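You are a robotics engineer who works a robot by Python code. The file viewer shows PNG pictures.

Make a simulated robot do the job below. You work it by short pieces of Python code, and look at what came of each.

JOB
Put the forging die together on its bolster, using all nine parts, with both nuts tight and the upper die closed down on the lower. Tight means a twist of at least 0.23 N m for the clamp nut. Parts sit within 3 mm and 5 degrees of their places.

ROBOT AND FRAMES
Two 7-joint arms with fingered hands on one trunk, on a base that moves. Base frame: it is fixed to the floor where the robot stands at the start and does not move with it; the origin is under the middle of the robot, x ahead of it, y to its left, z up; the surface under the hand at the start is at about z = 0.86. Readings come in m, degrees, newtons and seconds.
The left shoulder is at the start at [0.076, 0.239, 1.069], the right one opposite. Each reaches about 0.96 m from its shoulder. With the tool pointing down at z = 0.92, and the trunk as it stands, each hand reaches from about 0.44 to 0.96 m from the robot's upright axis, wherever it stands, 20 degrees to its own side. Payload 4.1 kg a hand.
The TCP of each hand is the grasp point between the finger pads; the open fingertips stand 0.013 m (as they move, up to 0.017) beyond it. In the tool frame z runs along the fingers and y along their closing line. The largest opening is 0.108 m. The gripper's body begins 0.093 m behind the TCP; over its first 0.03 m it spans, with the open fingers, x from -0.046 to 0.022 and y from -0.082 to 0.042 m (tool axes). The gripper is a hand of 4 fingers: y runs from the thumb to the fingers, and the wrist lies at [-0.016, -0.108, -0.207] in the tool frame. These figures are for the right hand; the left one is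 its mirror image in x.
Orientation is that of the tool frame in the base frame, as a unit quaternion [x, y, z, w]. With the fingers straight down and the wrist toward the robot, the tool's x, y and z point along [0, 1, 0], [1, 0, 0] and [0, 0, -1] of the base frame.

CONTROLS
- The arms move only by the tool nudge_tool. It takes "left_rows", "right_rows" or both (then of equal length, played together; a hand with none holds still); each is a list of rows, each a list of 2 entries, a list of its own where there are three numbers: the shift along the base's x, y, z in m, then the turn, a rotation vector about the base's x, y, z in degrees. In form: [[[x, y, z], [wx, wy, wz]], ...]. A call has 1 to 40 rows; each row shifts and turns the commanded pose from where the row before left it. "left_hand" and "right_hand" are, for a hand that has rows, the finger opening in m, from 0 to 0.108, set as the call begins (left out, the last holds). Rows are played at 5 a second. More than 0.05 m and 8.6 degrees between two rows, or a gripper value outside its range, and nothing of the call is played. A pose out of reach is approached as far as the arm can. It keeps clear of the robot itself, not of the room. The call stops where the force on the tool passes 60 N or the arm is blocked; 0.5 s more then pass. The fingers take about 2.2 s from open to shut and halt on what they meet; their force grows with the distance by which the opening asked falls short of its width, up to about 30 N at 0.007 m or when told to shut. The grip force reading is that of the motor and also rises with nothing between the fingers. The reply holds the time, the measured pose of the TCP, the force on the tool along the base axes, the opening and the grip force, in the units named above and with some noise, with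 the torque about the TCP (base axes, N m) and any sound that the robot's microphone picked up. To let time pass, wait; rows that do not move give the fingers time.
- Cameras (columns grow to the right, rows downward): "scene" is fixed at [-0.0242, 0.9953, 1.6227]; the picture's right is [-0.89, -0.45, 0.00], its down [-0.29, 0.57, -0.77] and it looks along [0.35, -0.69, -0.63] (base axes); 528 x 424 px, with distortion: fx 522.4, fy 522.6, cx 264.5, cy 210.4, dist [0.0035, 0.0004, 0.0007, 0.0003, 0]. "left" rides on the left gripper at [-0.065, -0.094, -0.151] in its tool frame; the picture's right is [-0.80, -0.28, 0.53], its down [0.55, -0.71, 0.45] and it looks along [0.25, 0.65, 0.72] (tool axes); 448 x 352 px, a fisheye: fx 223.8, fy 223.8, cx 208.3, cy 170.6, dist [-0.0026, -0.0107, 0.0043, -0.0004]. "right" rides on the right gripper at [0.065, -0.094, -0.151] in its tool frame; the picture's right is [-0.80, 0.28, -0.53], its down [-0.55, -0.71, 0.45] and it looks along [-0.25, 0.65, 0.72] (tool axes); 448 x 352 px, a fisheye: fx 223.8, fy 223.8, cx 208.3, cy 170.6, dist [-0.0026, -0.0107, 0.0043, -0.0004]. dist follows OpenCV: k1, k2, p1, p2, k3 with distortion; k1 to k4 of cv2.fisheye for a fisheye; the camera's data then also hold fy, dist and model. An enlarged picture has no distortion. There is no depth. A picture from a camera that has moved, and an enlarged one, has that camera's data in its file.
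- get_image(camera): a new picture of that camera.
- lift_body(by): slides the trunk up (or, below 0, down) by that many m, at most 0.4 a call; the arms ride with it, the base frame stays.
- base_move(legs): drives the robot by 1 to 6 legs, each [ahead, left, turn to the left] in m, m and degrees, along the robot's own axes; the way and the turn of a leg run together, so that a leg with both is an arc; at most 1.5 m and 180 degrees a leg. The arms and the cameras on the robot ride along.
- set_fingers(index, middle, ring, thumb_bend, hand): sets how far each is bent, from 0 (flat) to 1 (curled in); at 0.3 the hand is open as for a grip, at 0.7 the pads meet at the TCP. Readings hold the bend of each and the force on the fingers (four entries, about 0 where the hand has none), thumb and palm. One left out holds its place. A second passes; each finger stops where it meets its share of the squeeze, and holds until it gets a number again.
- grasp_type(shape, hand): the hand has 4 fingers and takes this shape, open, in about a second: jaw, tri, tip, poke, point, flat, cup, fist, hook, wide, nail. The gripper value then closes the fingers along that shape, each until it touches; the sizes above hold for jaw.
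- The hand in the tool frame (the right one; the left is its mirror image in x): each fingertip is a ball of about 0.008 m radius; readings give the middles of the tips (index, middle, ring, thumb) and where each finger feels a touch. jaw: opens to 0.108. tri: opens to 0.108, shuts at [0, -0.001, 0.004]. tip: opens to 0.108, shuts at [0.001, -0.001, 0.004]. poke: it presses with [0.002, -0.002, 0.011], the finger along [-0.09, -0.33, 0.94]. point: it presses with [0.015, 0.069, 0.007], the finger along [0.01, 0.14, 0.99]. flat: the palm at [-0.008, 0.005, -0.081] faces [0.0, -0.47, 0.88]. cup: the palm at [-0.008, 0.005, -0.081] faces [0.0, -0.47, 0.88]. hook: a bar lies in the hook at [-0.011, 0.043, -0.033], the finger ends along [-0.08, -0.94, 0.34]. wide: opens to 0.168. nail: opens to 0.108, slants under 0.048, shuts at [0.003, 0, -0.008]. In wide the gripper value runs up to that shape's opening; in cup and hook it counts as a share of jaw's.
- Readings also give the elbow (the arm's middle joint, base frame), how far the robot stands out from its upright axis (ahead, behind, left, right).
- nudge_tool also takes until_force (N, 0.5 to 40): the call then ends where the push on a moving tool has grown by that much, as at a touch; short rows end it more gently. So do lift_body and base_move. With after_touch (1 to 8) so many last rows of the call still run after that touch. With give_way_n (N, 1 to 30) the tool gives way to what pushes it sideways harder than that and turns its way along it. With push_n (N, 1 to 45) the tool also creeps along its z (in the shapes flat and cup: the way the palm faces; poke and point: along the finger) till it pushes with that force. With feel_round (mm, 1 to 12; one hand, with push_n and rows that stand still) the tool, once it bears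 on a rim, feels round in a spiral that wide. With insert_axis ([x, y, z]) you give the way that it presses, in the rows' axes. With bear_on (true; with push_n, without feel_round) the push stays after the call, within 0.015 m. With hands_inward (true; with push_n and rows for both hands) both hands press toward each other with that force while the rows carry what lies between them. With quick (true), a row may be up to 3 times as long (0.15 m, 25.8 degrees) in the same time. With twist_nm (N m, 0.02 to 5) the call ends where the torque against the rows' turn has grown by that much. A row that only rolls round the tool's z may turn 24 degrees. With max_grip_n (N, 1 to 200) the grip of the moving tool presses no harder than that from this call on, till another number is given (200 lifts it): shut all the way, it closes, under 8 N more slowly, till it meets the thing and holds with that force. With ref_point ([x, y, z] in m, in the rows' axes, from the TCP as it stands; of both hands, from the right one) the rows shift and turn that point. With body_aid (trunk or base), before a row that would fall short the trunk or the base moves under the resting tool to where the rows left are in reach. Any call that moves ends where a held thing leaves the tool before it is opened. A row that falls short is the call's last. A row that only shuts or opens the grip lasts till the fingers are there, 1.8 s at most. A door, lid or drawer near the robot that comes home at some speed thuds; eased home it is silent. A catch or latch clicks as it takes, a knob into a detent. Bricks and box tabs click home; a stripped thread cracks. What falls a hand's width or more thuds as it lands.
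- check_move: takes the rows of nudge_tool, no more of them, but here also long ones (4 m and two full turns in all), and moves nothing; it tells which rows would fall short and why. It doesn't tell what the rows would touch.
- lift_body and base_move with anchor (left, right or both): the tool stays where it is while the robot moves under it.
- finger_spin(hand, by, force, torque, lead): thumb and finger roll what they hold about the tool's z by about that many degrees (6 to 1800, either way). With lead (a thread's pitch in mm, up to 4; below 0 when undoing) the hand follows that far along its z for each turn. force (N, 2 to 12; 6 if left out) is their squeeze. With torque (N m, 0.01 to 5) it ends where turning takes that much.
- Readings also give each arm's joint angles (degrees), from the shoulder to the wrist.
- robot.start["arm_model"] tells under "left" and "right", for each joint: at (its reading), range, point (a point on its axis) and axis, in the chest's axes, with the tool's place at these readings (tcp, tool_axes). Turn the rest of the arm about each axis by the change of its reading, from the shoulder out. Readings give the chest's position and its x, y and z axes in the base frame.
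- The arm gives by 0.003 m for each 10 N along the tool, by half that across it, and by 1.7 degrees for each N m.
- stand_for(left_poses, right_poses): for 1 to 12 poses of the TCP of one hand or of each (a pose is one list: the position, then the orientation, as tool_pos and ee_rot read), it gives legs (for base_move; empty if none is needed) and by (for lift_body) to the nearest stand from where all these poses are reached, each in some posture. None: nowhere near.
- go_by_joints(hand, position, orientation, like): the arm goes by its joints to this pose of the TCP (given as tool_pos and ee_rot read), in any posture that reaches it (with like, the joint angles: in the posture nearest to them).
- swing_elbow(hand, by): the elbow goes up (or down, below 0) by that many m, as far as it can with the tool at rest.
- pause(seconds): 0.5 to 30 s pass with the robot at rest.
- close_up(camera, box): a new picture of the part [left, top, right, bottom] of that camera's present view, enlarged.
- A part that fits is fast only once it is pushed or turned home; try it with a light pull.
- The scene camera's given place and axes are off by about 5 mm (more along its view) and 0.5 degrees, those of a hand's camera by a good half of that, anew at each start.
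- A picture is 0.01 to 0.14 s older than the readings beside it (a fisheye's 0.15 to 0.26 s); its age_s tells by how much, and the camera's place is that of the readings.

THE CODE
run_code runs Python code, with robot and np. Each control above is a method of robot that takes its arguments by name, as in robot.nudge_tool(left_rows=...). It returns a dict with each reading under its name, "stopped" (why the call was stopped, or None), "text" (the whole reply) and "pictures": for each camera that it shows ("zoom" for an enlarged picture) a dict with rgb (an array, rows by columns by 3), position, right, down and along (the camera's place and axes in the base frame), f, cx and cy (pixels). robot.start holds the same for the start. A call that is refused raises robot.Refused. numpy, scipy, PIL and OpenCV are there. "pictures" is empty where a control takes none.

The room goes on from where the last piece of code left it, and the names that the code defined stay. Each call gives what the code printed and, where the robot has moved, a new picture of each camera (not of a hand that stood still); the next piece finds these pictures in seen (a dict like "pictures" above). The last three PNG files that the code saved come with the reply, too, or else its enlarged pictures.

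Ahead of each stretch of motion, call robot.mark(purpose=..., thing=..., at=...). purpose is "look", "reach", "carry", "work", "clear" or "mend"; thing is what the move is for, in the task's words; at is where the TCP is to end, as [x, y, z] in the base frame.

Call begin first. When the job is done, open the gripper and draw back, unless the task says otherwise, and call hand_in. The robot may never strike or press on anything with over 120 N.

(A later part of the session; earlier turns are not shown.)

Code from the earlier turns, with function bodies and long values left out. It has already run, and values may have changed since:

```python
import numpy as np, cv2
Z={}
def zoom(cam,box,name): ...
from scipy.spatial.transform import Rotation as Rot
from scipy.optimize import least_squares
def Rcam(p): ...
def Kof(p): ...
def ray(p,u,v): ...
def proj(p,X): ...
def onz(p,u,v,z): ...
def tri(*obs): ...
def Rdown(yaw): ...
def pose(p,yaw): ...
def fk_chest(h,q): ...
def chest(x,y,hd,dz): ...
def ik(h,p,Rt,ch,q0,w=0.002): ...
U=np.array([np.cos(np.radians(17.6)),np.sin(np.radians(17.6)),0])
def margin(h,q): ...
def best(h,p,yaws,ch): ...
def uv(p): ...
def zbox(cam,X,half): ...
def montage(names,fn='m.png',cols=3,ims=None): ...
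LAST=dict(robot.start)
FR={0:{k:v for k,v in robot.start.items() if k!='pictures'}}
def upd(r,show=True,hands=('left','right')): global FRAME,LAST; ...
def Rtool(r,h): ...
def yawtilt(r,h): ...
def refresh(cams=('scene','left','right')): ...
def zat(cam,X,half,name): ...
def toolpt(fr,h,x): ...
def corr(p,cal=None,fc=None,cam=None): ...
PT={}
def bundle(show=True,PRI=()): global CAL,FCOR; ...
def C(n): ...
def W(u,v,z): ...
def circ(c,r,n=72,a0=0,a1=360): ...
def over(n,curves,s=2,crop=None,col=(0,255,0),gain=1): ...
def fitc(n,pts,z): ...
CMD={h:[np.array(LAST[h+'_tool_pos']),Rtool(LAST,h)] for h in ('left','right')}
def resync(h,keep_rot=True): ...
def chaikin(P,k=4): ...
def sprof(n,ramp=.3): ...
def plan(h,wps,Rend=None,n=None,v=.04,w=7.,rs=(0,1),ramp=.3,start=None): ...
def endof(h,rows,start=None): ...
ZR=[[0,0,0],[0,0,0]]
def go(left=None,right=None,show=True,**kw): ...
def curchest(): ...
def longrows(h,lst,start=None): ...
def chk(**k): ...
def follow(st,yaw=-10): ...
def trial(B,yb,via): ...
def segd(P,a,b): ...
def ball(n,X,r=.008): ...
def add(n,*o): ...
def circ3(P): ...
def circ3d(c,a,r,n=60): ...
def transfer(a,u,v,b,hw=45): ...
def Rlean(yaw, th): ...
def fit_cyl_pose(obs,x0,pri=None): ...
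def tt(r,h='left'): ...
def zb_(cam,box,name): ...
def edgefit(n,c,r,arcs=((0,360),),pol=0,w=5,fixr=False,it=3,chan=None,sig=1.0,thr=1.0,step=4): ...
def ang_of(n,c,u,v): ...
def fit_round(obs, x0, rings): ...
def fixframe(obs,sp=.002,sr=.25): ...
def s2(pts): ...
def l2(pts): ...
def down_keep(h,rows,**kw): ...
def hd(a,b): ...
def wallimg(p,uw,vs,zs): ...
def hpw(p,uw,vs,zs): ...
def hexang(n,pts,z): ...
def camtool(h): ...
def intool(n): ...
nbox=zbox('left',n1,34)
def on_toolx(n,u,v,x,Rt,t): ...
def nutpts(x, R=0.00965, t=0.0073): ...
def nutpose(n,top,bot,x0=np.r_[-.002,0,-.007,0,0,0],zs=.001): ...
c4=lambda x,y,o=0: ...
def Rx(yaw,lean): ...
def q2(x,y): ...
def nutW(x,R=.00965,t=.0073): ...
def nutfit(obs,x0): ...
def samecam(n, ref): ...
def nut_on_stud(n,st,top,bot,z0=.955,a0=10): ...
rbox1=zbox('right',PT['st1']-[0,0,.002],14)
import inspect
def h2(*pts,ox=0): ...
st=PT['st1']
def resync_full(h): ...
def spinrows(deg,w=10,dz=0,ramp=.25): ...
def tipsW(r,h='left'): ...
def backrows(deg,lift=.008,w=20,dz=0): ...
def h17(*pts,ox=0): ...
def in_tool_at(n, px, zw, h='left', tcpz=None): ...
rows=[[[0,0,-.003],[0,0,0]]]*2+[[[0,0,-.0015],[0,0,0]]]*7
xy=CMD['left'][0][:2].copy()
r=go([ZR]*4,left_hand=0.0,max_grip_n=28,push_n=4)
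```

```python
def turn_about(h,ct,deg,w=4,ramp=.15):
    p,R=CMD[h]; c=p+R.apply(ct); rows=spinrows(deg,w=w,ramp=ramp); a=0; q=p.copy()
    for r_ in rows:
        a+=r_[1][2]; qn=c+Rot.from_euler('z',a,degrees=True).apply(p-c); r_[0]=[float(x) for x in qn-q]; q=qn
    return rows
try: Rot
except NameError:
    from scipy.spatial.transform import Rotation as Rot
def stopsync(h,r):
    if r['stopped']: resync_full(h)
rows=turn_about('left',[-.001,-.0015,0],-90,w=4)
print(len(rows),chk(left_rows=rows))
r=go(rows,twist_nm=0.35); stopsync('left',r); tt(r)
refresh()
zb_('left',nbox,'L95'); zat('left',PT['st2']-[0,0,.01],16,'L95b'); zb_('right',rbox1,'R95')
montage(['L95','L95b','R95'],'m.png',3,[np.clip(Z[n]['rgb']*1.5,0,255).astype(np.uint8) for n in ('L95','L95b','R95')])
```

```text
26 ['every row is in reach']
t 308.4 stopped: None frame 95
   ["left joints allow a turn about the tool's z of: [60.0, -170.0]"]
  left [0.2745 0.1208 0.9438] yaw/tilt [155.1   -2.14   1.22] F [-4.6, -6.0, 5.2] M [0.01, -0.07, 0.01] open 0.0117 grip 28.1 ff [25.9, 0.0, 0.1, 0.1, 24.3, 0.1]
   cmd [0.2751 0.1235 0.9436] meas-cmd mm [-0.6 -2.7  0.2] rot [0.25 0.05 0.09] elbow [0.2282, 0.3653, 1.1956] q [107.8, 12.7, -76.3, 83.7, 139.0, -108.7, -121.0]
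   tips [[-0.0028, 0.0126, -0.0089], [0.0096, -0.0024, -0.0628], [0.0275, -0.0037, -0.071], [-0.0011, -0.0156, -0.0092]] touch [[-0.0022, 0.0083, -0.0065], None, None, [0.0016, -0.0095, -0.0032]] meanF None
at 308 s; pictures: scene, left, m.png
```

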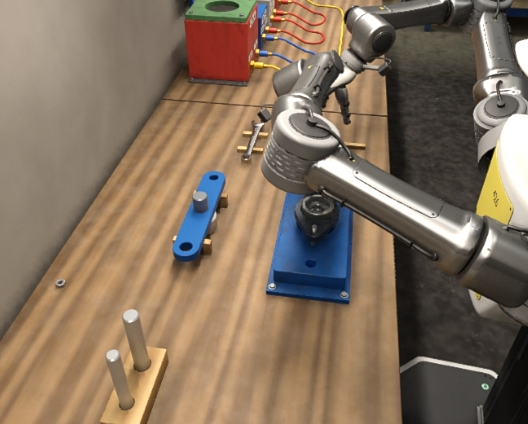

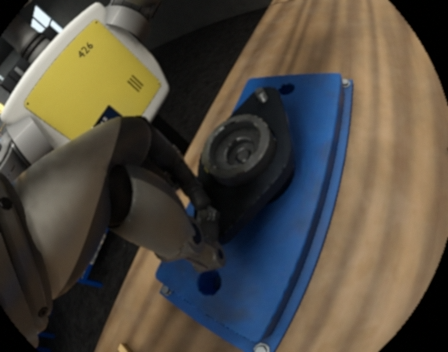

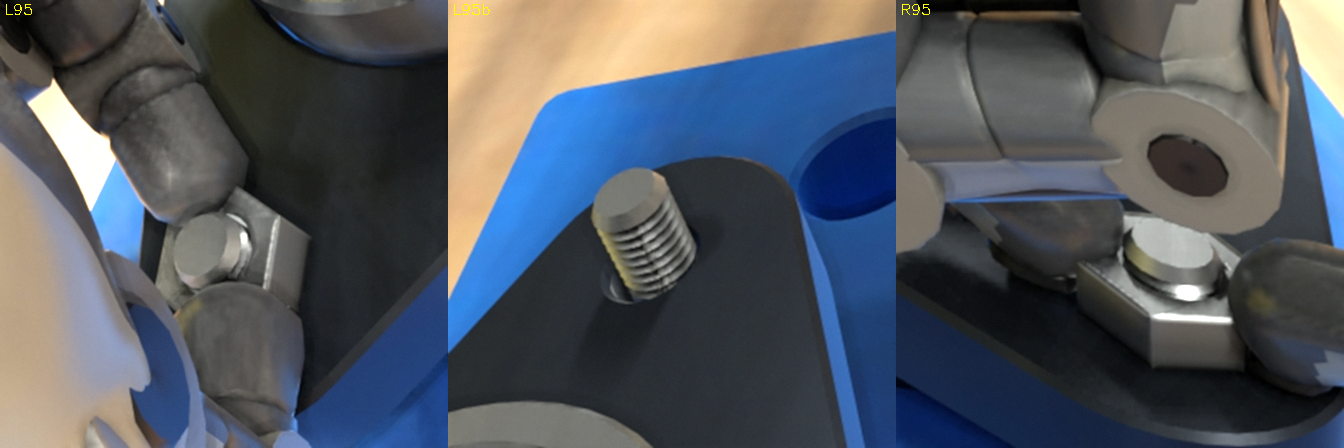

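```python
def warp(src,dst):
    a,b=Z[src],Z[dst]
    def KR(p): return np.array([[p['f'],0,p['cx']],[0,p['f'],p['cy']],[0,0,1]])@np.array([p['right'],p['down'],p['along']])
    H=KR(b)@np.linalg.inv(KR(a)); return cv2.warpPerspective(a['rgb'],H,b['rgb'].shape[1::-1],flags=cv2.INTER_CUBIC)
zat('scene',np.array([.245,.225,.94]),30,'S95')
ims=[warp('S61bol','S95'),warp('S59bol','S95'),Z['S95']['rgb']]
montage(['S61','S59','S95'],'m.png',3,[cv2.resize(np.clip(i*1.6,0,255).astype(np.uint8),None,fx=1.2,fy=1.2,interpolation=cv2.INTER_CUBIC) for i in ims])
montage(['L80b','L95b'],'b.png',2,[over(n,[],gain=2.2) for n in ('L80b','L95b')])
```

```text
at 308 s; pictures: m.png, b.png
```

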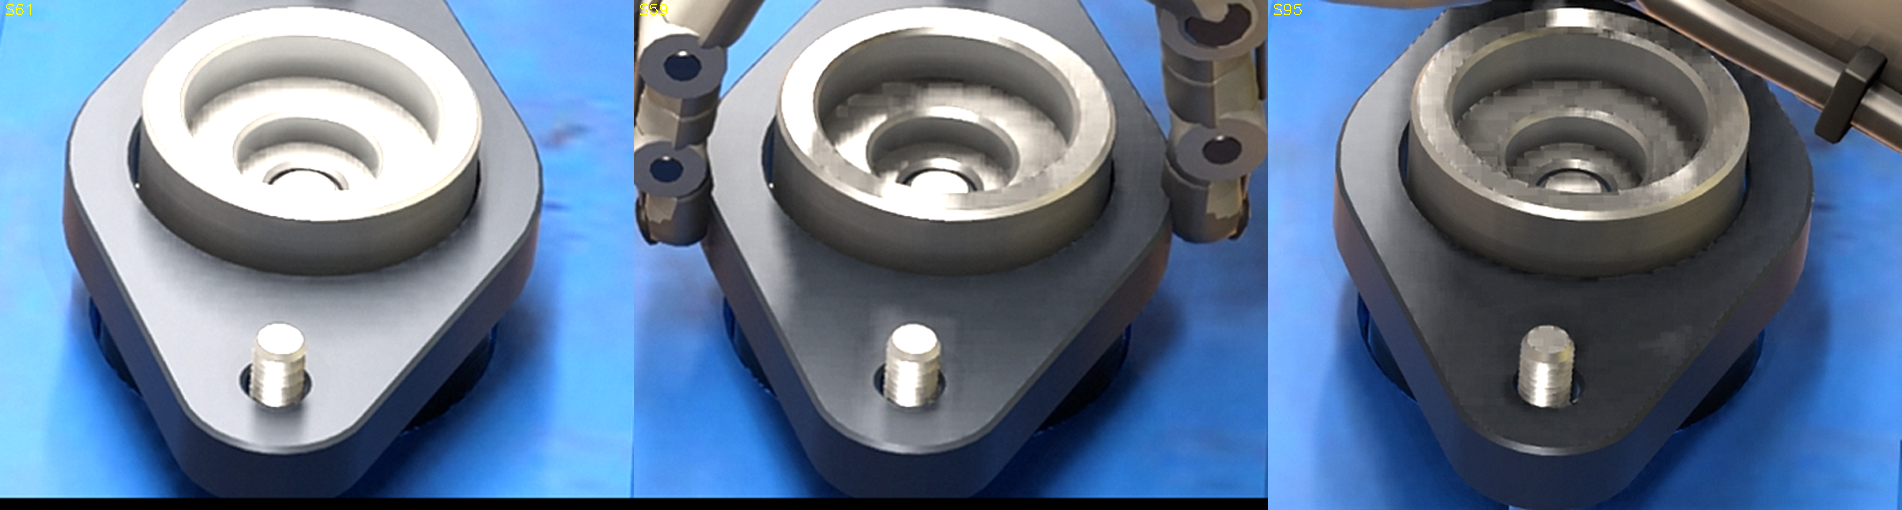

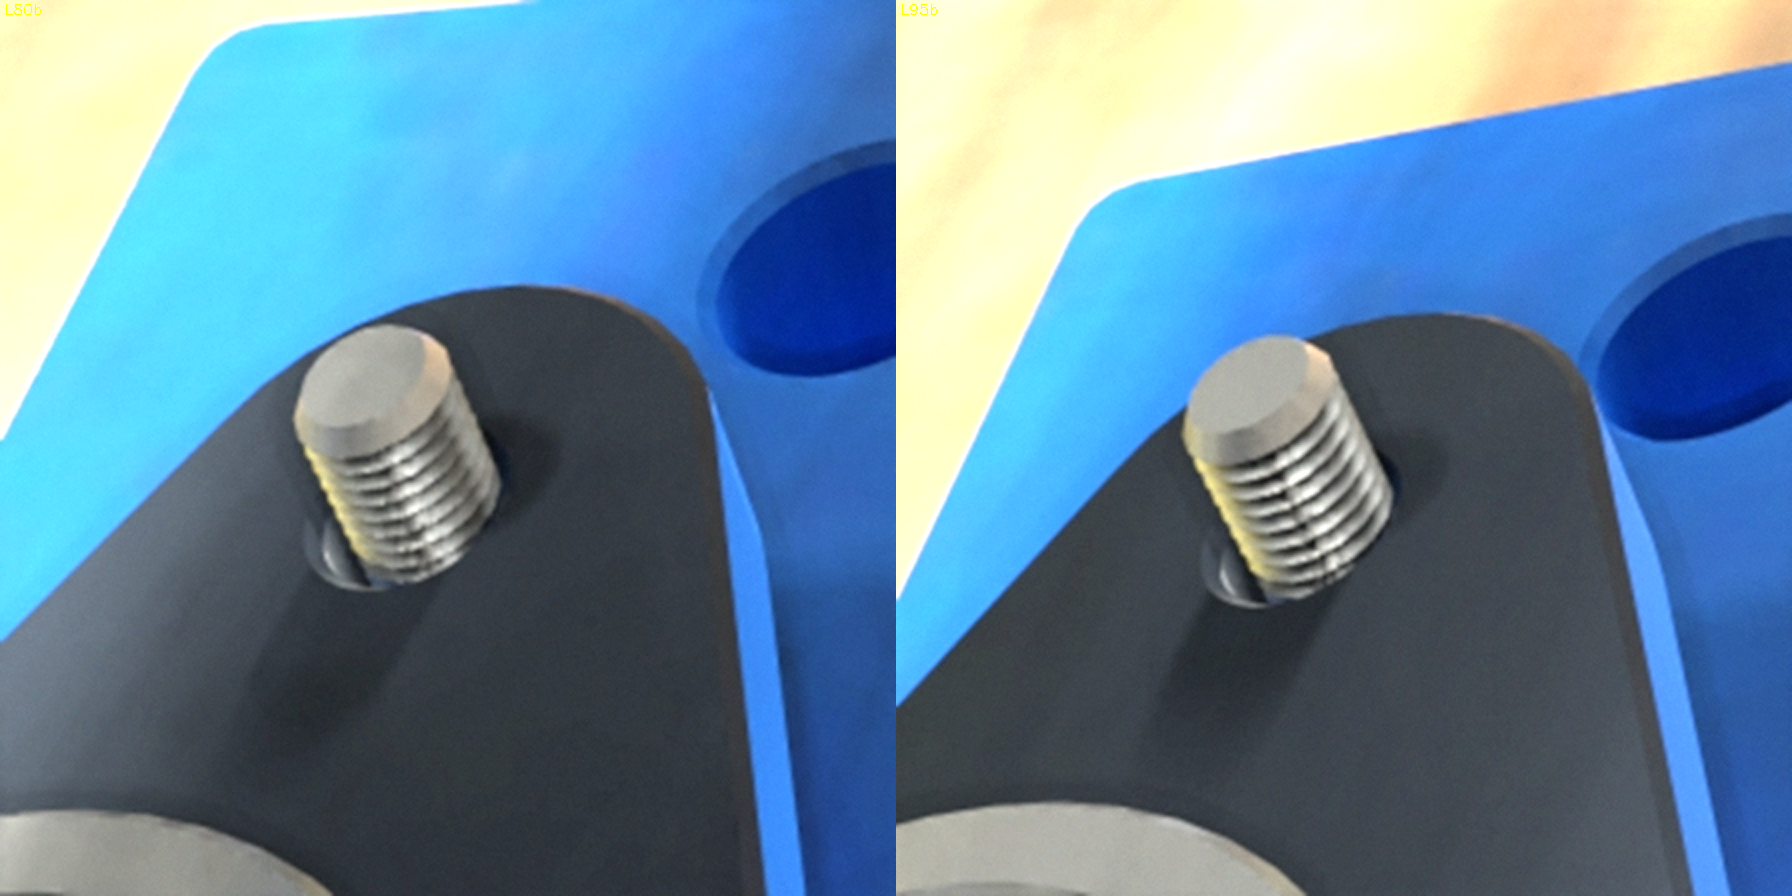

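```python
def nail_stroke(h,back,fwd,dxy=(0,0),tw=.35,w=5,op=.026,ct=(0,0,0),lift=.003,grip=28):
    p,R=CMD[h]; rows=spinrows(back,w=8.4,ramp=.2); n=len(rows); s=np.linspace(0,1,n+1)
    zz=lift*np.sin(np.clip(np.minimum(s,1-s)/.25,0,1)*np.pi/2)
    for r_,d,e in zip(rows,np.diff(zz),np.diff(s)): r_[0]=[float(dxy[0]*e),float(dxy[1]*e),float(d)]
    rows=[ZR]+rows+[ZR]
    r=go(rows,left_hand=op,show=False); print('back',r['stopped'],r['left_tool_pos'],yawtilt(r,h),r['left_wrist_force'],r.get('left_touch'))
    if r['stopped']: return r
    keep=CMD[h][0].copy()
    r=go([ZR]*2,left_hand=0.,max_grip_n=grip,show=False); print('grip',r['left_opening'],r['left_grasp_force'],r['left_wrist_force'],r['left_moment'],r.get('left_touch'))
    if not(.008<r['left_opening']<.02): return r
    r=go(turn_about(h,ct,-fwd,w=w),twist_nm=tw); stopsync(h,r); tt(r); return r
r=nail_stroke('left',70,82,dxy=(.0012,-.0022),ct=(-.001,0,0))
refresh()
zb_('left',nbox,'L98'); zat('left',PT['st2']-[0,0,.01],16,'L98b'); zb_('right',rbox1,'R98')
montage(['L98','L98b','R98'],'m.png',3,[np.clip(Z[n]['rgb']*1.5,0,255).astype(np.uint8) for n in ('L98','L98b','R98')])
```

```text
back None [0.2774, 0.1196, 0.9439] [-135.17   -1.91   -1.31] [0.4, 0.5, 2.9] [None, None, None, [-0.0056, -0.0173, -0.0006]]
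grip 0.0149 11.3 [2.8, 0.6, 1.5] [-0.01, 0.02, -0.04] [[-0.0024, 0.0081, -0.0077], None, None, [-0.0028, -0.0098, -0.0079]]
t 318.6 stopped: None frame 98
   ["left joints allow a turn about the tool's z of: [50.0, -180.0]"]
  left [0.275  0.1207 0.9421] yaw/tilt [142.89  -1.74   1.95] F [-2.0, 0.0, 3.7] M [0.03, 0.04, 0.04] open 0.013 grip 28.2 ff [25.2, 0.0, 0.0, 0.1, 22.2, 0.0]
   cmd [0.275  0.1212 0.9436] meas-cmd mm [-0.  -0.5 -1.5] rot [ 0.56 -0.09 -0.14] elbow [0.2215, 0.3465, 1.2104] q [111.2, 10.9, -79.3, 84.7, 137.1, -110.5, -131.9]
   tips [[-0.0031, 0.0127, -0.0085], [0.0094, -0.0019, -0.0631], [0.0276, -0.0043, -0.0695], [-0.0009, -0.0142, -0.0095]] touch [[-0.0011, 0.0087, -0.0057], None, None, [0.0006, -0.0083, -0.0049]] meanF None
at 319 s; pictures: scene, left, m.png
```

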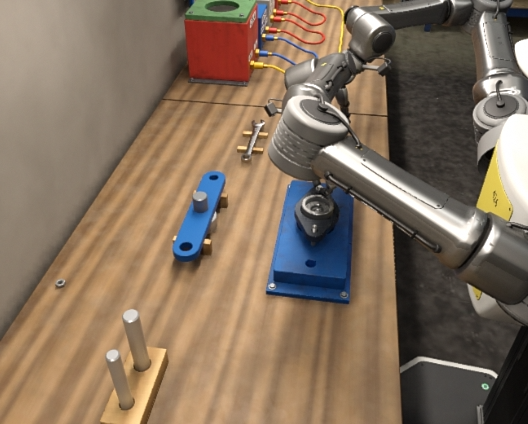

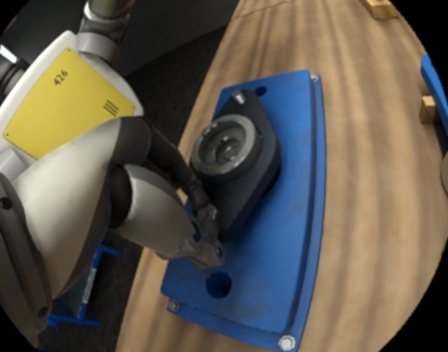

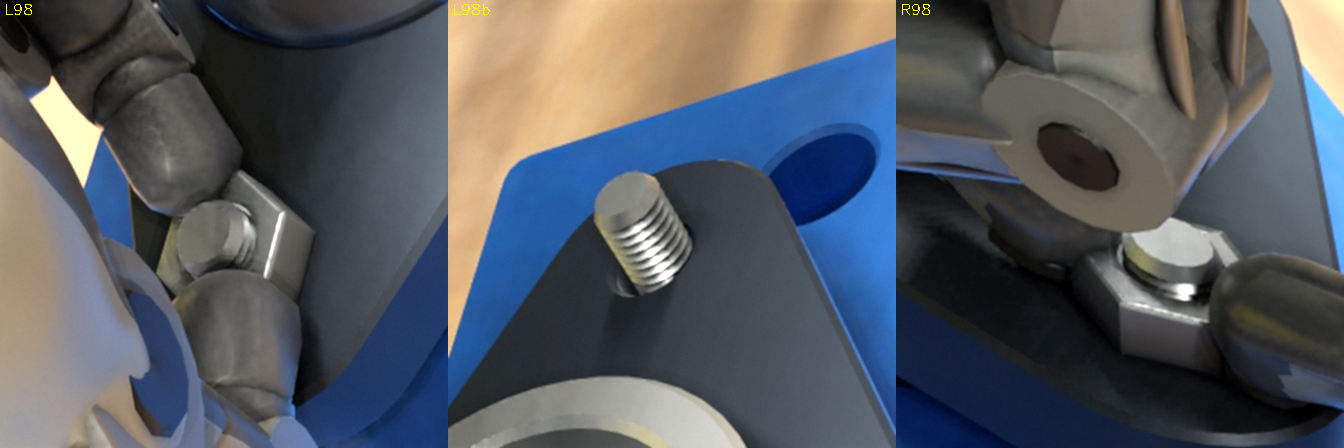

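```python
zat('scene',np.array([.245,.225,.94]),30,'S98')
zat('scene',PT['st2']-[0,0,.012],14,'S98b')
ims=[warp('S61bol','S98b'),warp('S95','S98b'),Z['S98b']['rgb']]
montage(['S61','S95','S98'],'m.png',3,[cv2.resize(np.clip(i*g,0,255).astype(np.uint8),None,fx=1.2,fy=1.2,interpolation=cv2.INTER_CUBIC) for i,g in zip(ims,(1.,2.,2.))])
montage(['R91','R95','R98'],'b.png',3,[cv2.resize(np.clip(Z[n]['rgb'][150:,100:]*2.5,0,255).astype(np.uint8),None,fx=1.8,fy=1.8,interpolation=cv2.INTER_CUBIC) for n in ('R91','R95','R98')])
```

```text
at 319 s; pictures: m.png, b.png
```

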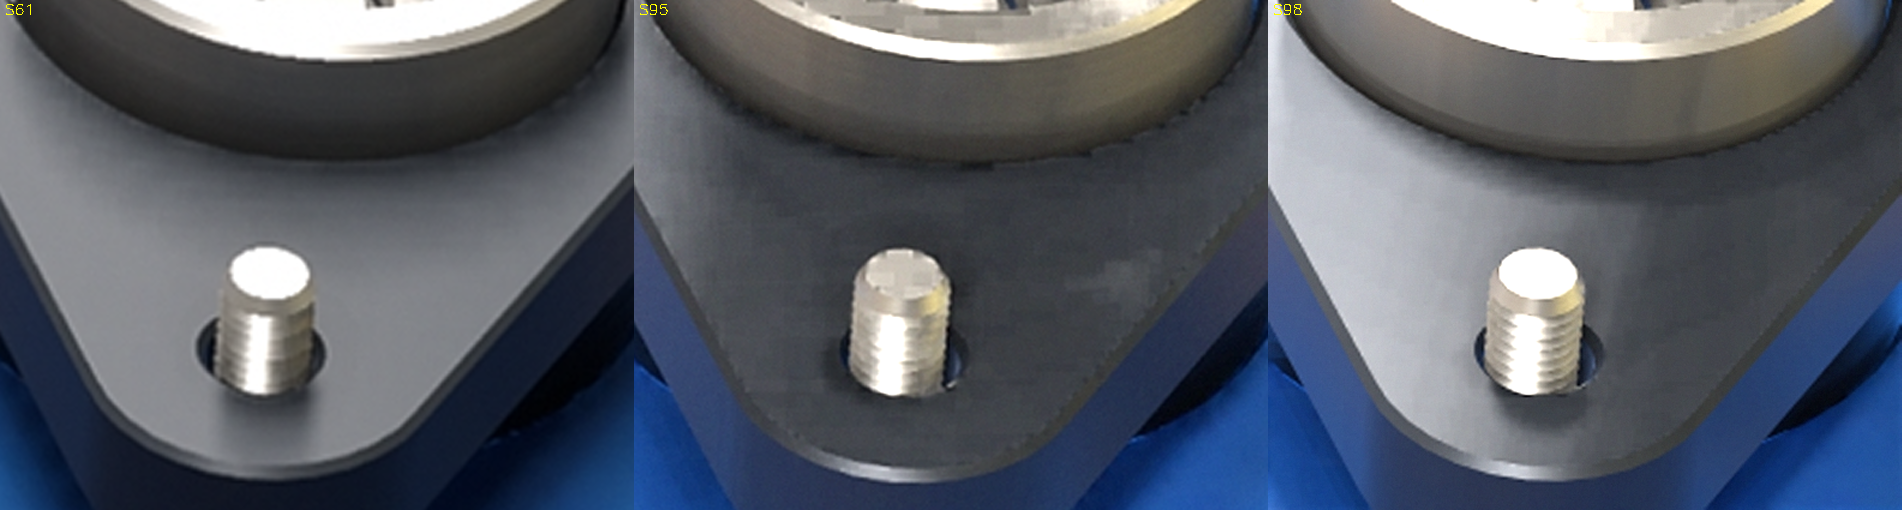

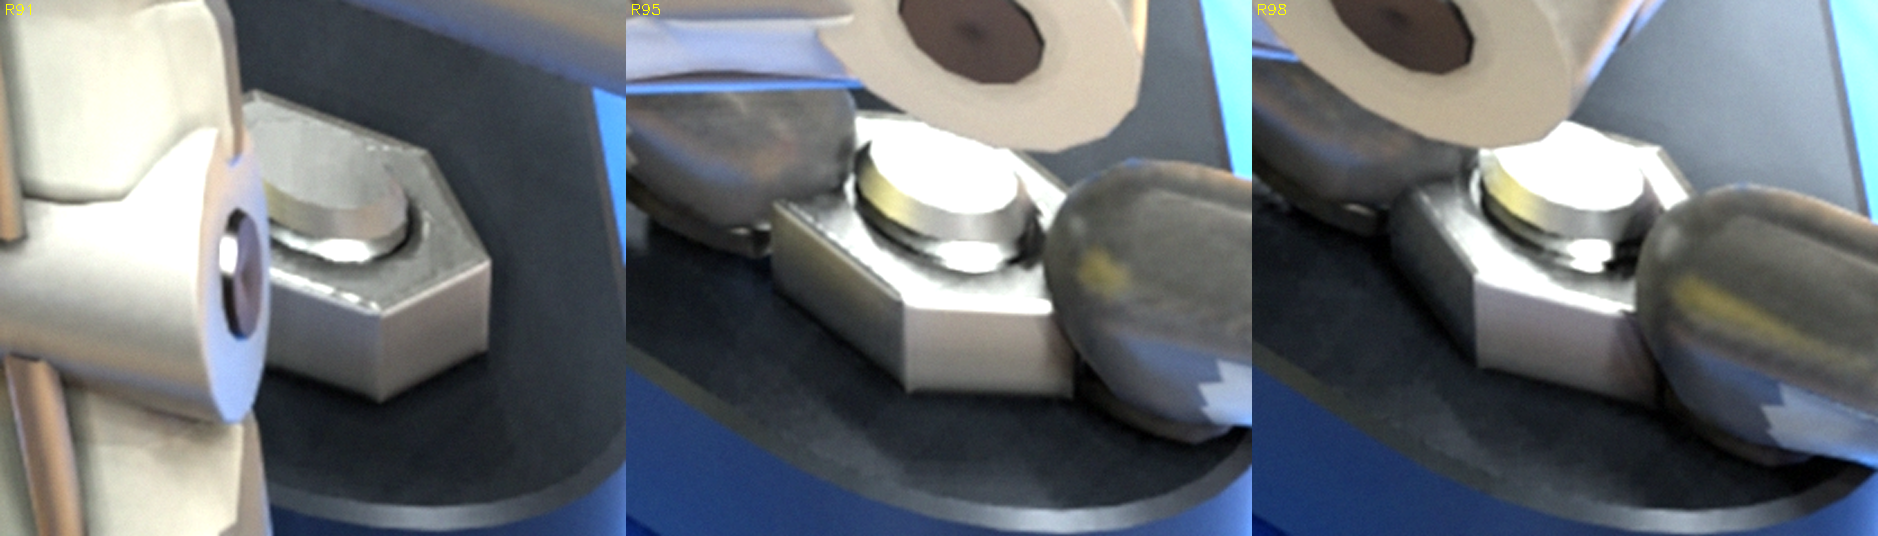

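```python
samecam('R98','R74nut')
z,a,res=nut_on_stud('R98',st,[np.array([225.6,303.9]),np.array([(1657-1252)/1.8+100,146/1.8+150])],[np.array([225.6,354.])],z0=.9503,a0=-5); print(z,a,res)
fl=(a+60)%60-30; print('flats',fl,[fl-60*k for k in range(1,5)])
```

```text
0.950128492033994 -12.23782594818763 [-0.5  0.5 -0.5  0.9  1.2 -1.9 -0.1 -0.1]
flats 17.762174051812366 [np.float64(-42.237825948187634), np.float64(-102.23782594818763), np.float64(-162.23782594818763), np.float64(-222.23782594818763)]
at 319 s; pictures: none, as the robot has not moved
```

```python
r=nail_stroke('left',103,103,dxy=(.0015,-.0005),ct=(-.001,0,0))
refresh()
zb_('left',nbox,'L101'); zat('scene',PT['st2']-[0,0,.012],14,'S101b'); zb_('right',rbox1,'R101')
montage(['L101','S101b','R101'],'m.png',3,[np.clip(Z[n]['rgb']*1.5,0,255).astype(np.uint8) for n in ('L101','S101b','R101')])
```

```text
back None [0.2772, 0.1196, 0.9421] [-114.     -1.53   -1.67] [0.8, 0.7, 3.3] [None, None, None, [-0.0055, -0.0183, 0.0006]]
grip 0.0149 27.9 [4.5, 4.1, 3.8] [0.04, 0.0, 0.03] [[-0.0024, 0.0082, -0.0064], None, None, [-0.001, -0.0101, -0.0051]]
t 330.2 stopped: None frame 101
   ["left joints allow a turn about the tool's z of: [50.0, -180.0]"]
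  left [0.2747 0.1186 0.9441] yaw/tilt [143.14  -1.49   1.95] F [0.5, 1.4, 4.3] M [0.06, 0.05, 0.09] open 0.0121 grip 28.1 ff [27.7, 0.0, 0.1, 0.0, 23.2, 0.0]
   cmd [0.275  0.1203 0.9436] meas-cmd mm [-0.3 -1.7  0.5] rot [ 0.57 -0.35  0.12] elbow [0.2181, 0.3449, 1.2131] q [112.0, 11.0, -80.1, 84.7, 137.9, -109.8, -132.1]
   tips [[-0.0027, 0.0121, -0.0085], [0.0089, -0.003, -0.0638], [0.0272, -0.0047, -0.0707], [-0.0005, -0.0143, -0.0089]] touch [[-0.0025, 0.0095, -0.0033], None, None, [0.0007, -0.0089, -0.0016]] meanF None
at 330 s; pictures: scene, m.png
```

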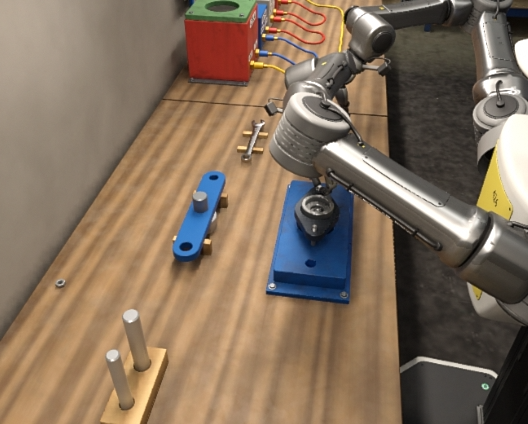

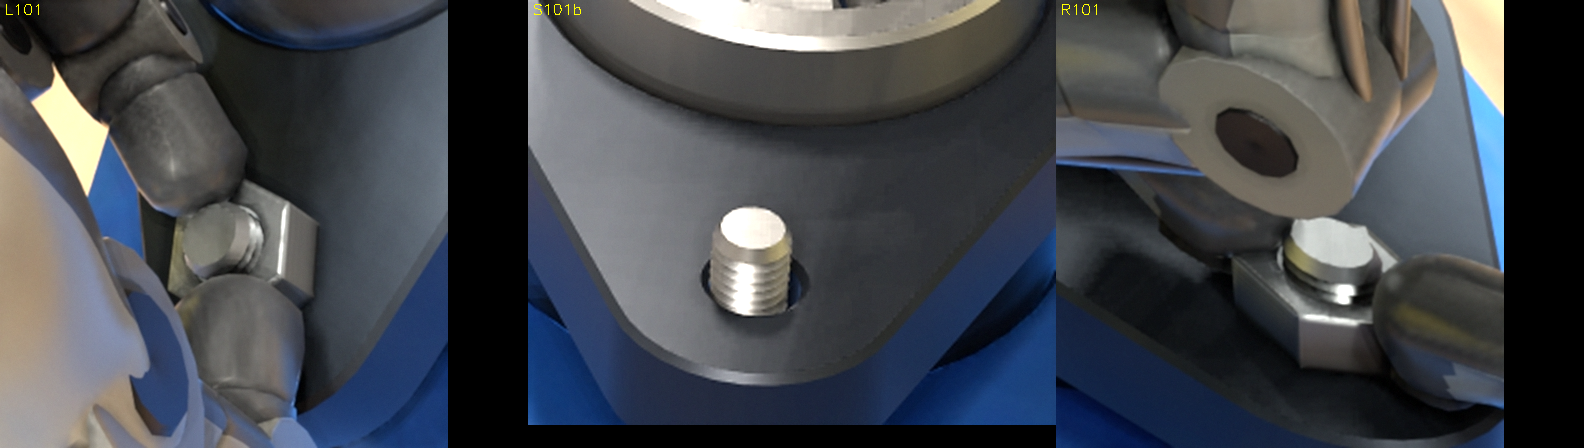

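```python
robot.mark(purpose='mend',thing='first clamp nut',at=[0.277,0.121,0.9436])
r=go(turn_about('left',(-.001,0,0),92,w=7)+[ZR]); tt(r)
refresh()
zb_('left',nbox,'L102'); zat('scene',PT['st2']-[0,0,.012],14,'S102b'); zat('left',PT['st2']-[0,0,.01],16,'L102b')
montage(['L102','S98b','S102b','L102b'],'m.png',2,[np.clip(Z[n]['rgb']*1.5,0,255).astype(np.uint8) for n in ('L102','S98b','S102b','L102b')])
```

```text
t 333.6 stopped: None frame 102
   ["left joints allow a turn about the tool's z of: [140.0, -90.0]"]
  left [0.2789 0.1193 0.9439] yaw/tilt [-125.01   -1.71   -1.62] F [7.6, 2.0, 7.3] M [0.0, 0.02, -0.02] open 0.0122 grip 28.5 ff [23.9, 0.0, 0.0, 0.0, 27.4, 0.1]
   cmd [0.2764 0.1205 0.9436] meas-cmd mm [ 2.5 -1.2  0.3] rot [ 0.26  0.39 -0.03] elbow [0.2015, 0.5034, 1.2081] q [103.9, 33.7, -78.9, 103.5, 139.8, -59.9, -58.5]
   tips [[-0.0027, 0.0121, -0.0085], [0.0089, -0.003, -0.0638], [0.0272, -0.0047, -0.0707], [-0.0005, -0.0143, -0.0089]] touch [[-0.0005, 0.0075, -0.0034], None, None, [0.0011, -0.0084, -0.0021]] meanF None
at 334 s; pictures: scene, left, m.png
```

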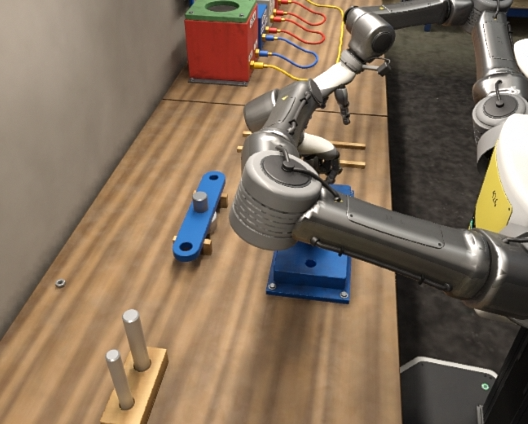

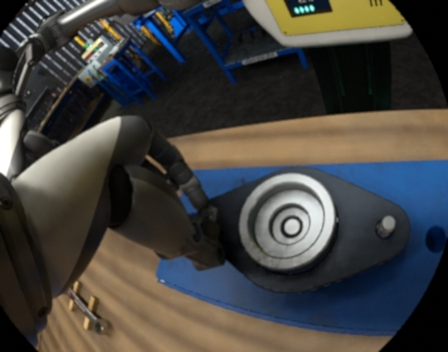

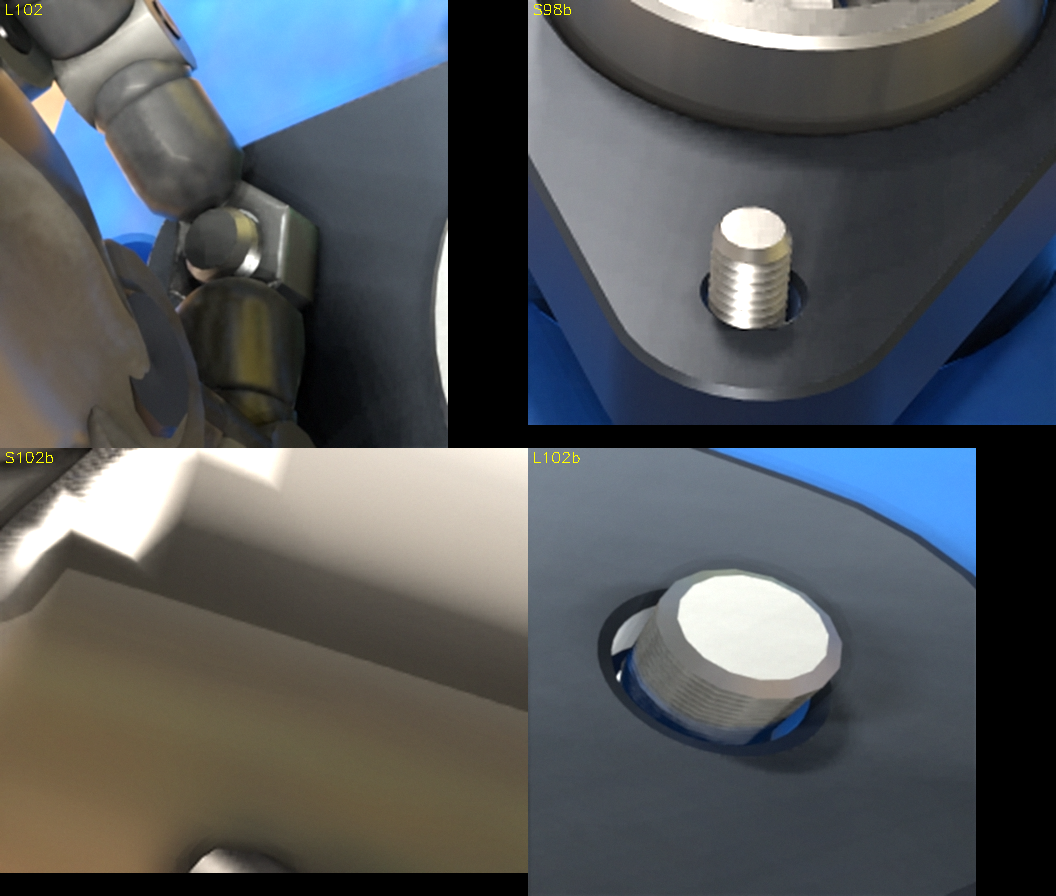

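```python
for f in (61,62,63,64,73,74): print(f,FR[f]['left_tool_pos'],FR[f]['left_elbow'],FR[f]['left_joint angles'])
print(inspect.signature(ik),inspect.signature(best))
N2=PT['nut2'].copy(); Rn=Rx(26.2,2.5)
pg=np.r_[N2[:2]-Rn.apply([-.002,0,0])[:2],.885]
print(pg)
rows=plan('left',[CMD['left'][0]+[0,0,.05],[.40,.25,1.02],[.60,.47,.99],pg+[0,0,.05],pg],Rn,w=8.4,v=.04,rs=(.04,.85))
print(len(rows),chk(left_rows=rows))
st2=PT['st2']
for ys in ((-115,-165,-212),(-100,-170,-240),(-70,-160,-240)):
    print(ys,chk(left_rows=longrows('left',[(CMD['left'][0]+[0,0,.03],-125),(st2+[0,0,.02],ys[0]),(st2-[0,0,.011],ys[0]),(st2-[0,0,.011],ys[1]),(st2-[0,0,.011],ys[2])],None)))
```

```text
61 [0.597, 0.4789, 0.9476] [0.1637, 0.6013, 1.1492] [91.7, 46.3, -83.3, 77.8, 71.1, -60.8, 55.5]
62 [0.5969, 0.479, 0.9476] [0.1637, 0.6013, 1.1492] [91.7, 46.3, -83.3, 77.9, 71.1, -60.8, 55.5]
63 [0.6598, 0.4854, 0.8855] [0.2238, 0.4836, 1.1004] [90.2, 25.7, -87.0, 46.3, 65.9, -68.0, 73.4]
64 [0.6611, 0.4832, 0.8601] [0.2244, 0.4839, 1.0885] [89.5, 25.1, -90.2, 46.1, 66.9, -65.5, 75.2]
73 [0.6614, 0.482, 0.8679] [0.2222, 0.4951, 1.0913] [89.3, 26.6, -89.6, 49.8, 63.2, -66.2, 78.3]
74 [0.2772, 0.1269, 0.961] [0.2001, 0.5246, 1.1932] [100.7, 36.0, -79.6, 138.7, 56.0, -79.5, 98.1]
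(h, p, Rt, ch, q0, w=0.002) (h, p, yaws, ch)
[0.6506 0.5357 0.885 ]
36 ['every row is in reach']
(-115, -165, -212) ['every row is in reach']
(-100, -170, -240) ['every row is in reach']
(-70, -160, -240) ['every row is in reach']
at 334 s; pictures: scene
```

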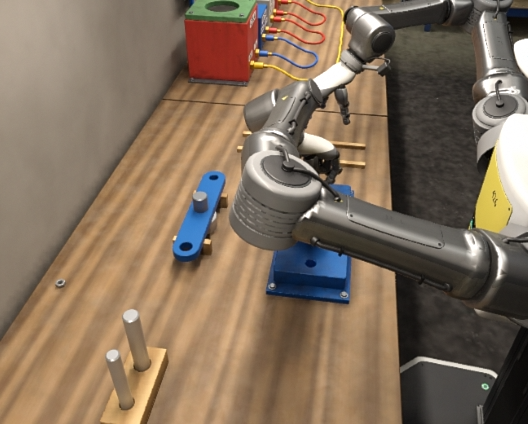

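```python
robot.mark(purpose='reach',thing='second clamp nut',at=[float(pg[0]),float(pg[1]),0.860])
ph=pg+np.r_[-.008*np.array(U)[:2],0.0]
rows=[ZR]+plan('left',[CMD['left'][0]+[0,0,.05],[.40,.25,1.02],[.58,.46,.99],ph+[-.015,-.005,.05],ph],Rn,w=8.5,v=.045,rs=(.04,.9),ramp=.25)+[ZR]
c=chk(left_rows=rows); print(len(rows),c)
if c==['every row is in reach']:
    r=go(rows,left_hand=0.026); tt(r)
    refresh()
    zat('left',N2,22,'L103'); zat('scene',N2+[0,0,.03],45,'S103'); zat('scene',PT['st2']-[0,0,.012],14,'S103b'); zb_('right',rbox1,'R103')
    montage(['L103','S103','S103b','R103'],'m.png',2,[np.clip(Z[n]['rgb']*1.2,0,255).astype(np.uint8) for n in ('L103','S103','S103b','R103')])
```

```text
34 ['every row is in reach']
t 342.3 stopped: None frame 103
   ["left joints allow a turn about the tool's z of: [50.0, -40.0]"]
  left [0.6431 0.5321 0.8812] yaw/tilt [26.    2.23  0.76] F [0.2, -0.2, -1.1] M [0.04, 0.01, -0.03] open 0.0241 grip 0.1 ff [0.0, 0.1, 0.0, 0.0, 0.0, 0.0]
   cmd [0.643  0.5333 0.885 ] meas-cmd mm [ 0.1 -1.2 -3.8] rot [-0.33  0.01 -0.22] elbow [0.1999, 0.5222, 1.1919] q [103.9, 34.7, -125.1, 63.0, 88.8, -38.0, 73.2]
   tips [[-0.0005, 0.0215, -0.0071], [0.009, -0.0035, -0.0507], [0.0273, -0.0081, -0.06], [0.0004, -0.0208, -0.008]] touch None meanF None
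at 342 s; pictures: scene, left, m.png
```

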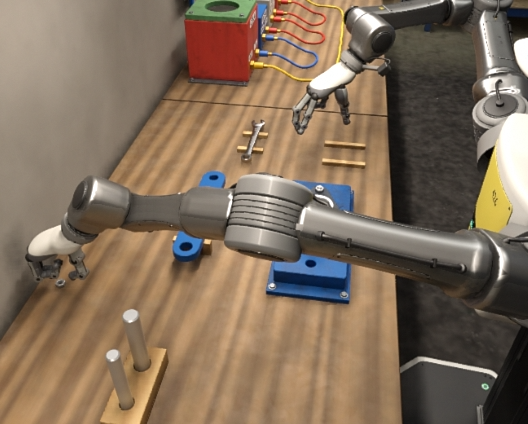

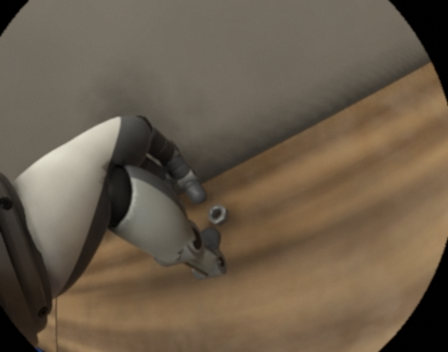

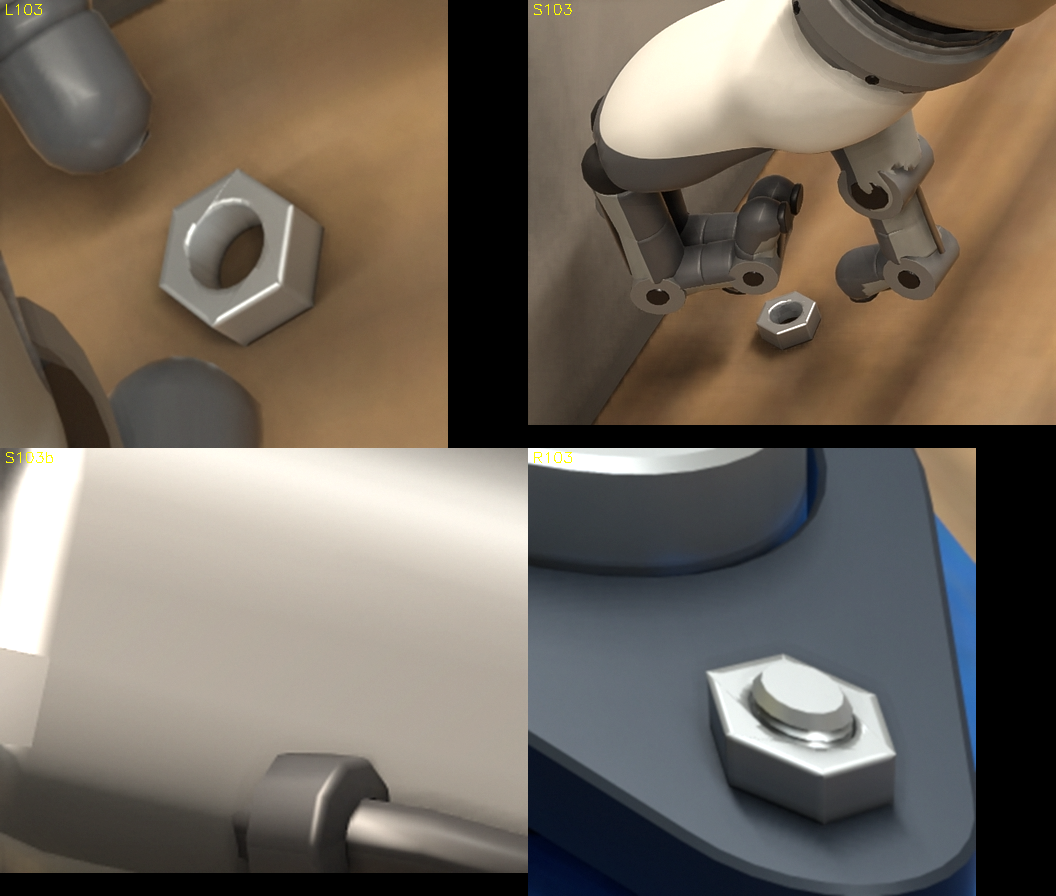

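```python
top=[np.array(p,float) for p in [(238,169),(294,205),(279,285),(215,325),(160,288),(174,210)]]; bot=[np.array(p,float) for p in [(324,230),(311,307),(245,346)]]
def nut_tool(n,top,bot,x0):
    p=intool(n)
    def f(x):
        T,B=nutW(np.r_[0,0,0,x[3:]]); M=np.diag([1,-1,-1]); res=[]
        for V_,pts in ((T@M+x[:3],top),(B@M+x[:3],bot)):
            q=proj(p,V_)
            for pt in pts: e=q-pt; res.append(e[np.linalg.norm(e,axis=1).argmin()])
        return np.concatenate(res)
    s=least_squares(f,x0,x_scale=[.001]*3+[.05]*3,loss='soft_l1',f_scale=2); return s.x[:3],np.degrees(s.x[3:]),s.fun.round(1)
print(nut_tool('L103',top,bot,[-.002,.008,.014,0,0,0]))
c=np.mean(top,0)
for tz in (.881,.883,.885): print(tz,in_tool_at('L103',c,.869,tcpz=tz))
print('ref nut1 at hover',[in_tool_at('L65n1',(1122-896,241),.869,tcpz=tz)[0] for tz in (.8596,)], [in_tool_at('t0',(218,683-448),.869,tcpz=tz)[0] for tz in (.8596,)])
# scene: nut top centre and thumb tip, knuckle extent
ps=C('S103'); r=LAST; Rt=Rtool(r,'left'); P=np.array(r['left_tool_pos'])
print('nut by scene',onz(ps,787-528,313,.869),'thumb proj',proj(ps,tipsW(r)[1]))
for px in ((55,160),(103,296),(63,110)):
    o,d=ray(ps,*px); ot=Rt.inv().apply(o-P); dt=Rt.inv().apply(d)
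    print(px,[ (ot+dt*(x-ot[0])/dt[0]).round(4) for x in (.028,0.)])
print(uv(P),uv(N2))
```

```text
(array([-0.0027,  0.0088,  0.0139]), array([ 3.5891, -0.7159,  0.1799]), array([ 1.1,  1.1, -0.7, -0. ,  2.1, -0.2, -2.7,  1.2,  0.2, -1.2,  0.6,  0.5, -1. , -1.9,  0.8, -0.5, -0.7,  0.6]))
0.881 (array([-0.0033,  0.0077,  0.0123]), array([ 0.0089,  0.0006, -0.012 ]))
0.883 (array([-0.0025,  0.009 ,  0.0144]), array([ 0.0097,  0.0019, -0.014 ]))
0.885 (array([-0.0017,  0.0102,  0.0164]), array([ 0.0105,  0.0031, -0.016 ]))
ref nut1 at hover [array([-0.0044, -0.0012, -0.0094])] [array([-0.0036,  0.0002, -0.0094])]
nut by scene [0.6509 0.5342 0.869 ] thumb proj [330.474  277.8415]
(55, 160) [array([ 0.028 ,  0.0401, -0.0859]), array([ 0.    ,  0.0573, -0.0575])]
(103, 296) [array([ 0.028 ,  0.0398, -0.0255]), array([0.    , 0.057 , 0.0055])]
(63, 110) [array([ 0.028 ,  0.0324, -0.1074]), array([ 0.    ,  0.0493, -0.0799])]
[0.7739 0.3127 0.8812] [0.7825 0.3119 0.869 ]
at 342 s; pictures: none, as the robot has not moved
```

```python
Rt=CMD['left'][1]; X=np.array([-.0027,.0088,.0139]); Xd=np.array([-.002,0.,-.0075])
d=Rt.apply(X-Xd); print(d)
p0=CMD['left'][0].copy()
rows=plan('left',[p0+[d[0],d[1],-.006],p0+[d[0],d[1],-.013]],n=4)
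r=go(rows,show=False)
r=down_keep('left',[[[0,0,-.003],[0,0,0]]]+[[[0,0,-.0015],[0,0,0]]]*9,until_force=3)
refresh(('left','scene'))
zb_('left',nbox,'L105'); zat('scene',N2+[0,0,.005],18,'S105')
montage(['L105','L64n1','S105'],'m.png',3,[np.clip(Z[n]['rgb']*1.3,0,255).astype(np.uint8) for n in ('L105','L64n1','S105')])
```

```text
[ 0.009   0.0037 -0.021 ]
t 346.4 stopped: stopped in row 8 (left hand): the force on the tool changed by as much as was asked; the commanded pose now lies on the row's line, as far along as the tool got frame 105
   ["left joints allow a turn about the tool's z of: [40.0, -30.0]", "stopped in row 8 (left hand): the force on the tool changed by as much as was asked; the commanded pose now lies on the row's line, as far along as the tool got"]
  left [0.6531 0.5358 0.8605] yaw/tilt [26.    2.17  0.67] F [0.1, 0.1, 0.4] M [0.0, 0.03, -0.02] open 0.0261 grip 0.0 ff [0.0, 0.0, 0.0, 0.0, 0.4, 0.1]
   cmd [0.6521 0.5369 0.8555] meas-cmd mm [ 1.  -1.1  5. ] rot [-0.43  0.07 -0.22] elbow [0.2066, 0.5164, 1.1663] q [100.6, 32.7, -123.6, 58.0, 89.3, -37.7, 70.8]
   tips [[-0.0005, 0.0215, -0.0071], [0.009, -0.0035, -0.0507], [0.0273, -0.0081, -0.06], [0.0001, -0.0222, -0.009]] touch [None, None, None, [-0.0052, -0.018, 0.0005]] meanF None
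at 346 s; pictures: scene, left, m.png
```

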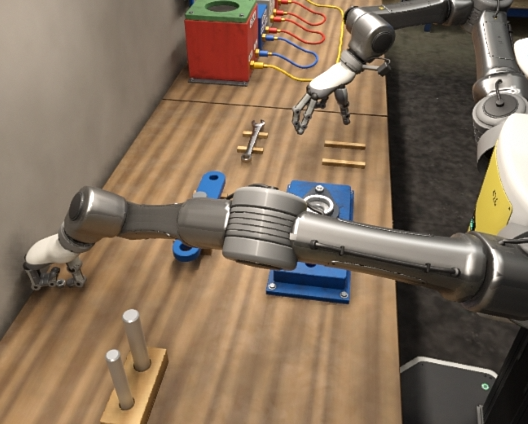

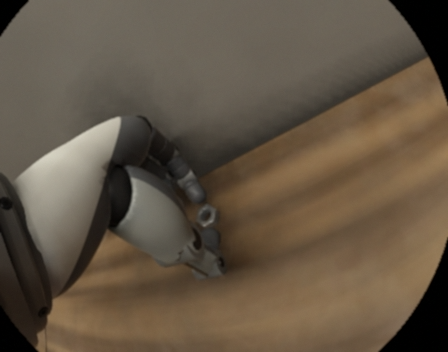

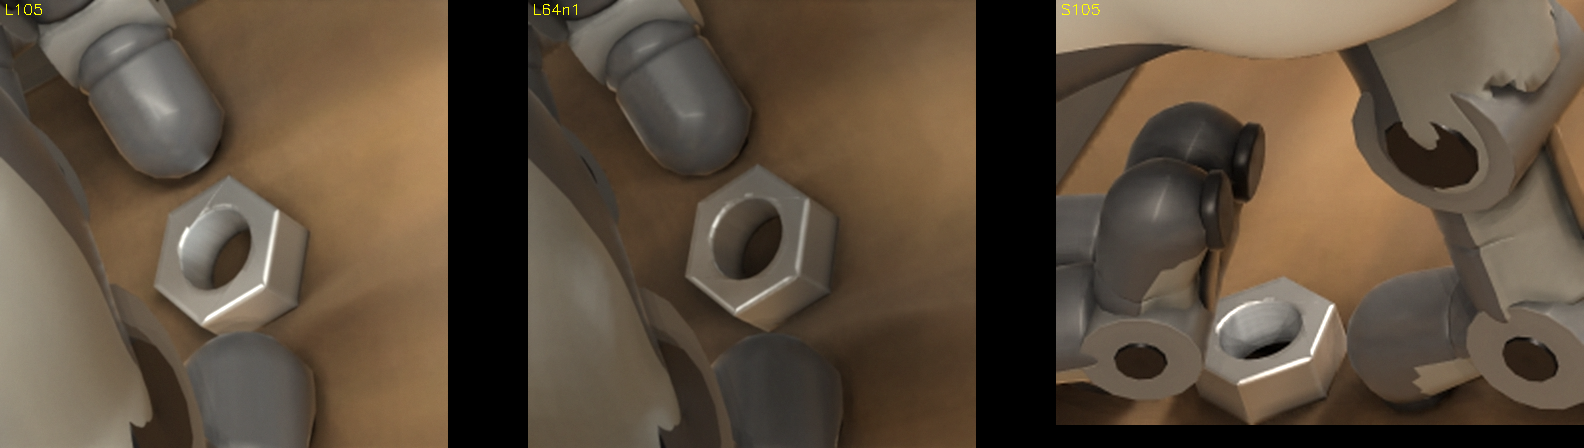

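```python
robot.mark(purpose='carry',thing='second clamp nut',at=[0.2372,0.2474,0.955])
xy=CMD['left'][0][:2].copy()
r=go([ZR]*3,left_hand=0,max_grip_n=8,push_n=4); CMD['left'][0][:2]=xy; tt(r)
zb_('left',nbox,'L106')
r=go([[[0,0,.002],[0,0,0]],[[0,0,.003],[0,0,0]],[[0,0,.004],[0,0,0]],[[0,0,.003],[0,0,0]]]); tt(r)
refresh(('left','scene'))
zb_('left',nbox,'L107'); zat('scene',N2+[0,0,.01],18,'S107')
montage(['L106','L107','S107'],'m.png',3,[np.clip(Z[n]['rgb']*1.3,0,255).astype(np.uint8) for n in ('L106','L107','S107')])
```

```text
t 348.9 stopped: None frame 106
   ["left joints allow a turn about the tool's z of: [40.0, -30.0]"]
  left [0.6514 0.5365 0.8594] yaw/tilt [25.99  2.29  0.86] F [0.1, 0.8, 3.7] M [0.04, 0.02, 0.0] open 0.0147 grip 8.0 ff [8.7, 0.0, 0.0, 0.1, 7.8, 0.0]
   cmd [0.6521 0.5369 0.8605] meas-cmd mm [-0.7 -0.4 -1.1] rot [-0.23 -0.05 -0.22] elbow [0.2087, 0.5173, 1.1651] q [100.4, 32.7, -123.6, 58.0, 89.0, -37.5, 71.0]
   tips [[-0.0013, 0.013, -0.0083], [0.0093, -0.0032, -0.0637], [0.0271, -0.0041, -0.0703], [-0.0015, -0.0151, -0.01]] touch [[-0.0024, 0.0074, -0.0062], None, None, [-0.0011, -0.0095, -0.0082]] meanF [-0.7, 0.38, 3.74]
t 350.1 stopped: None frame 107
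   ["left joints allow a turn about the tool's z of: [40.0, -30.0]"]
  left [0.6524 0.5357 0.8697] yaw/tilt [25.84  2.39  0.8 ] F [-1.0, -0.1, 0.5] M [-0.03, -0.02, 0.06] open 0.0139 grip 8.0 ff [6.0, 0.0, 0.0, 0.0, 5.6, 0.0]
   cmd [0.6521 0.5369 0.8714] meas-cmd mm [ 0.3 -1.2 -1.7] rot [-0.29 -0.15 -0.38] elbow [0.2045, 0.5198, 1.1693] q [101.0, 33.0, -122.8, 58.0, 89.6, -38.5, 69.9]
   tips [[-0.0013, 0.013, -0.0083], [0.0093, -0.0032, -0.0637], [0.0271, -0.0041, -0.0703], [-0.0018, -0.014, -0.0097]] touch [[-0.0023, 0.0086, -0.0067], None, None, [-0.0017, -0.0093, -0.0068]] meanF None
at 350 s; pictures: scene, left, m.png
```

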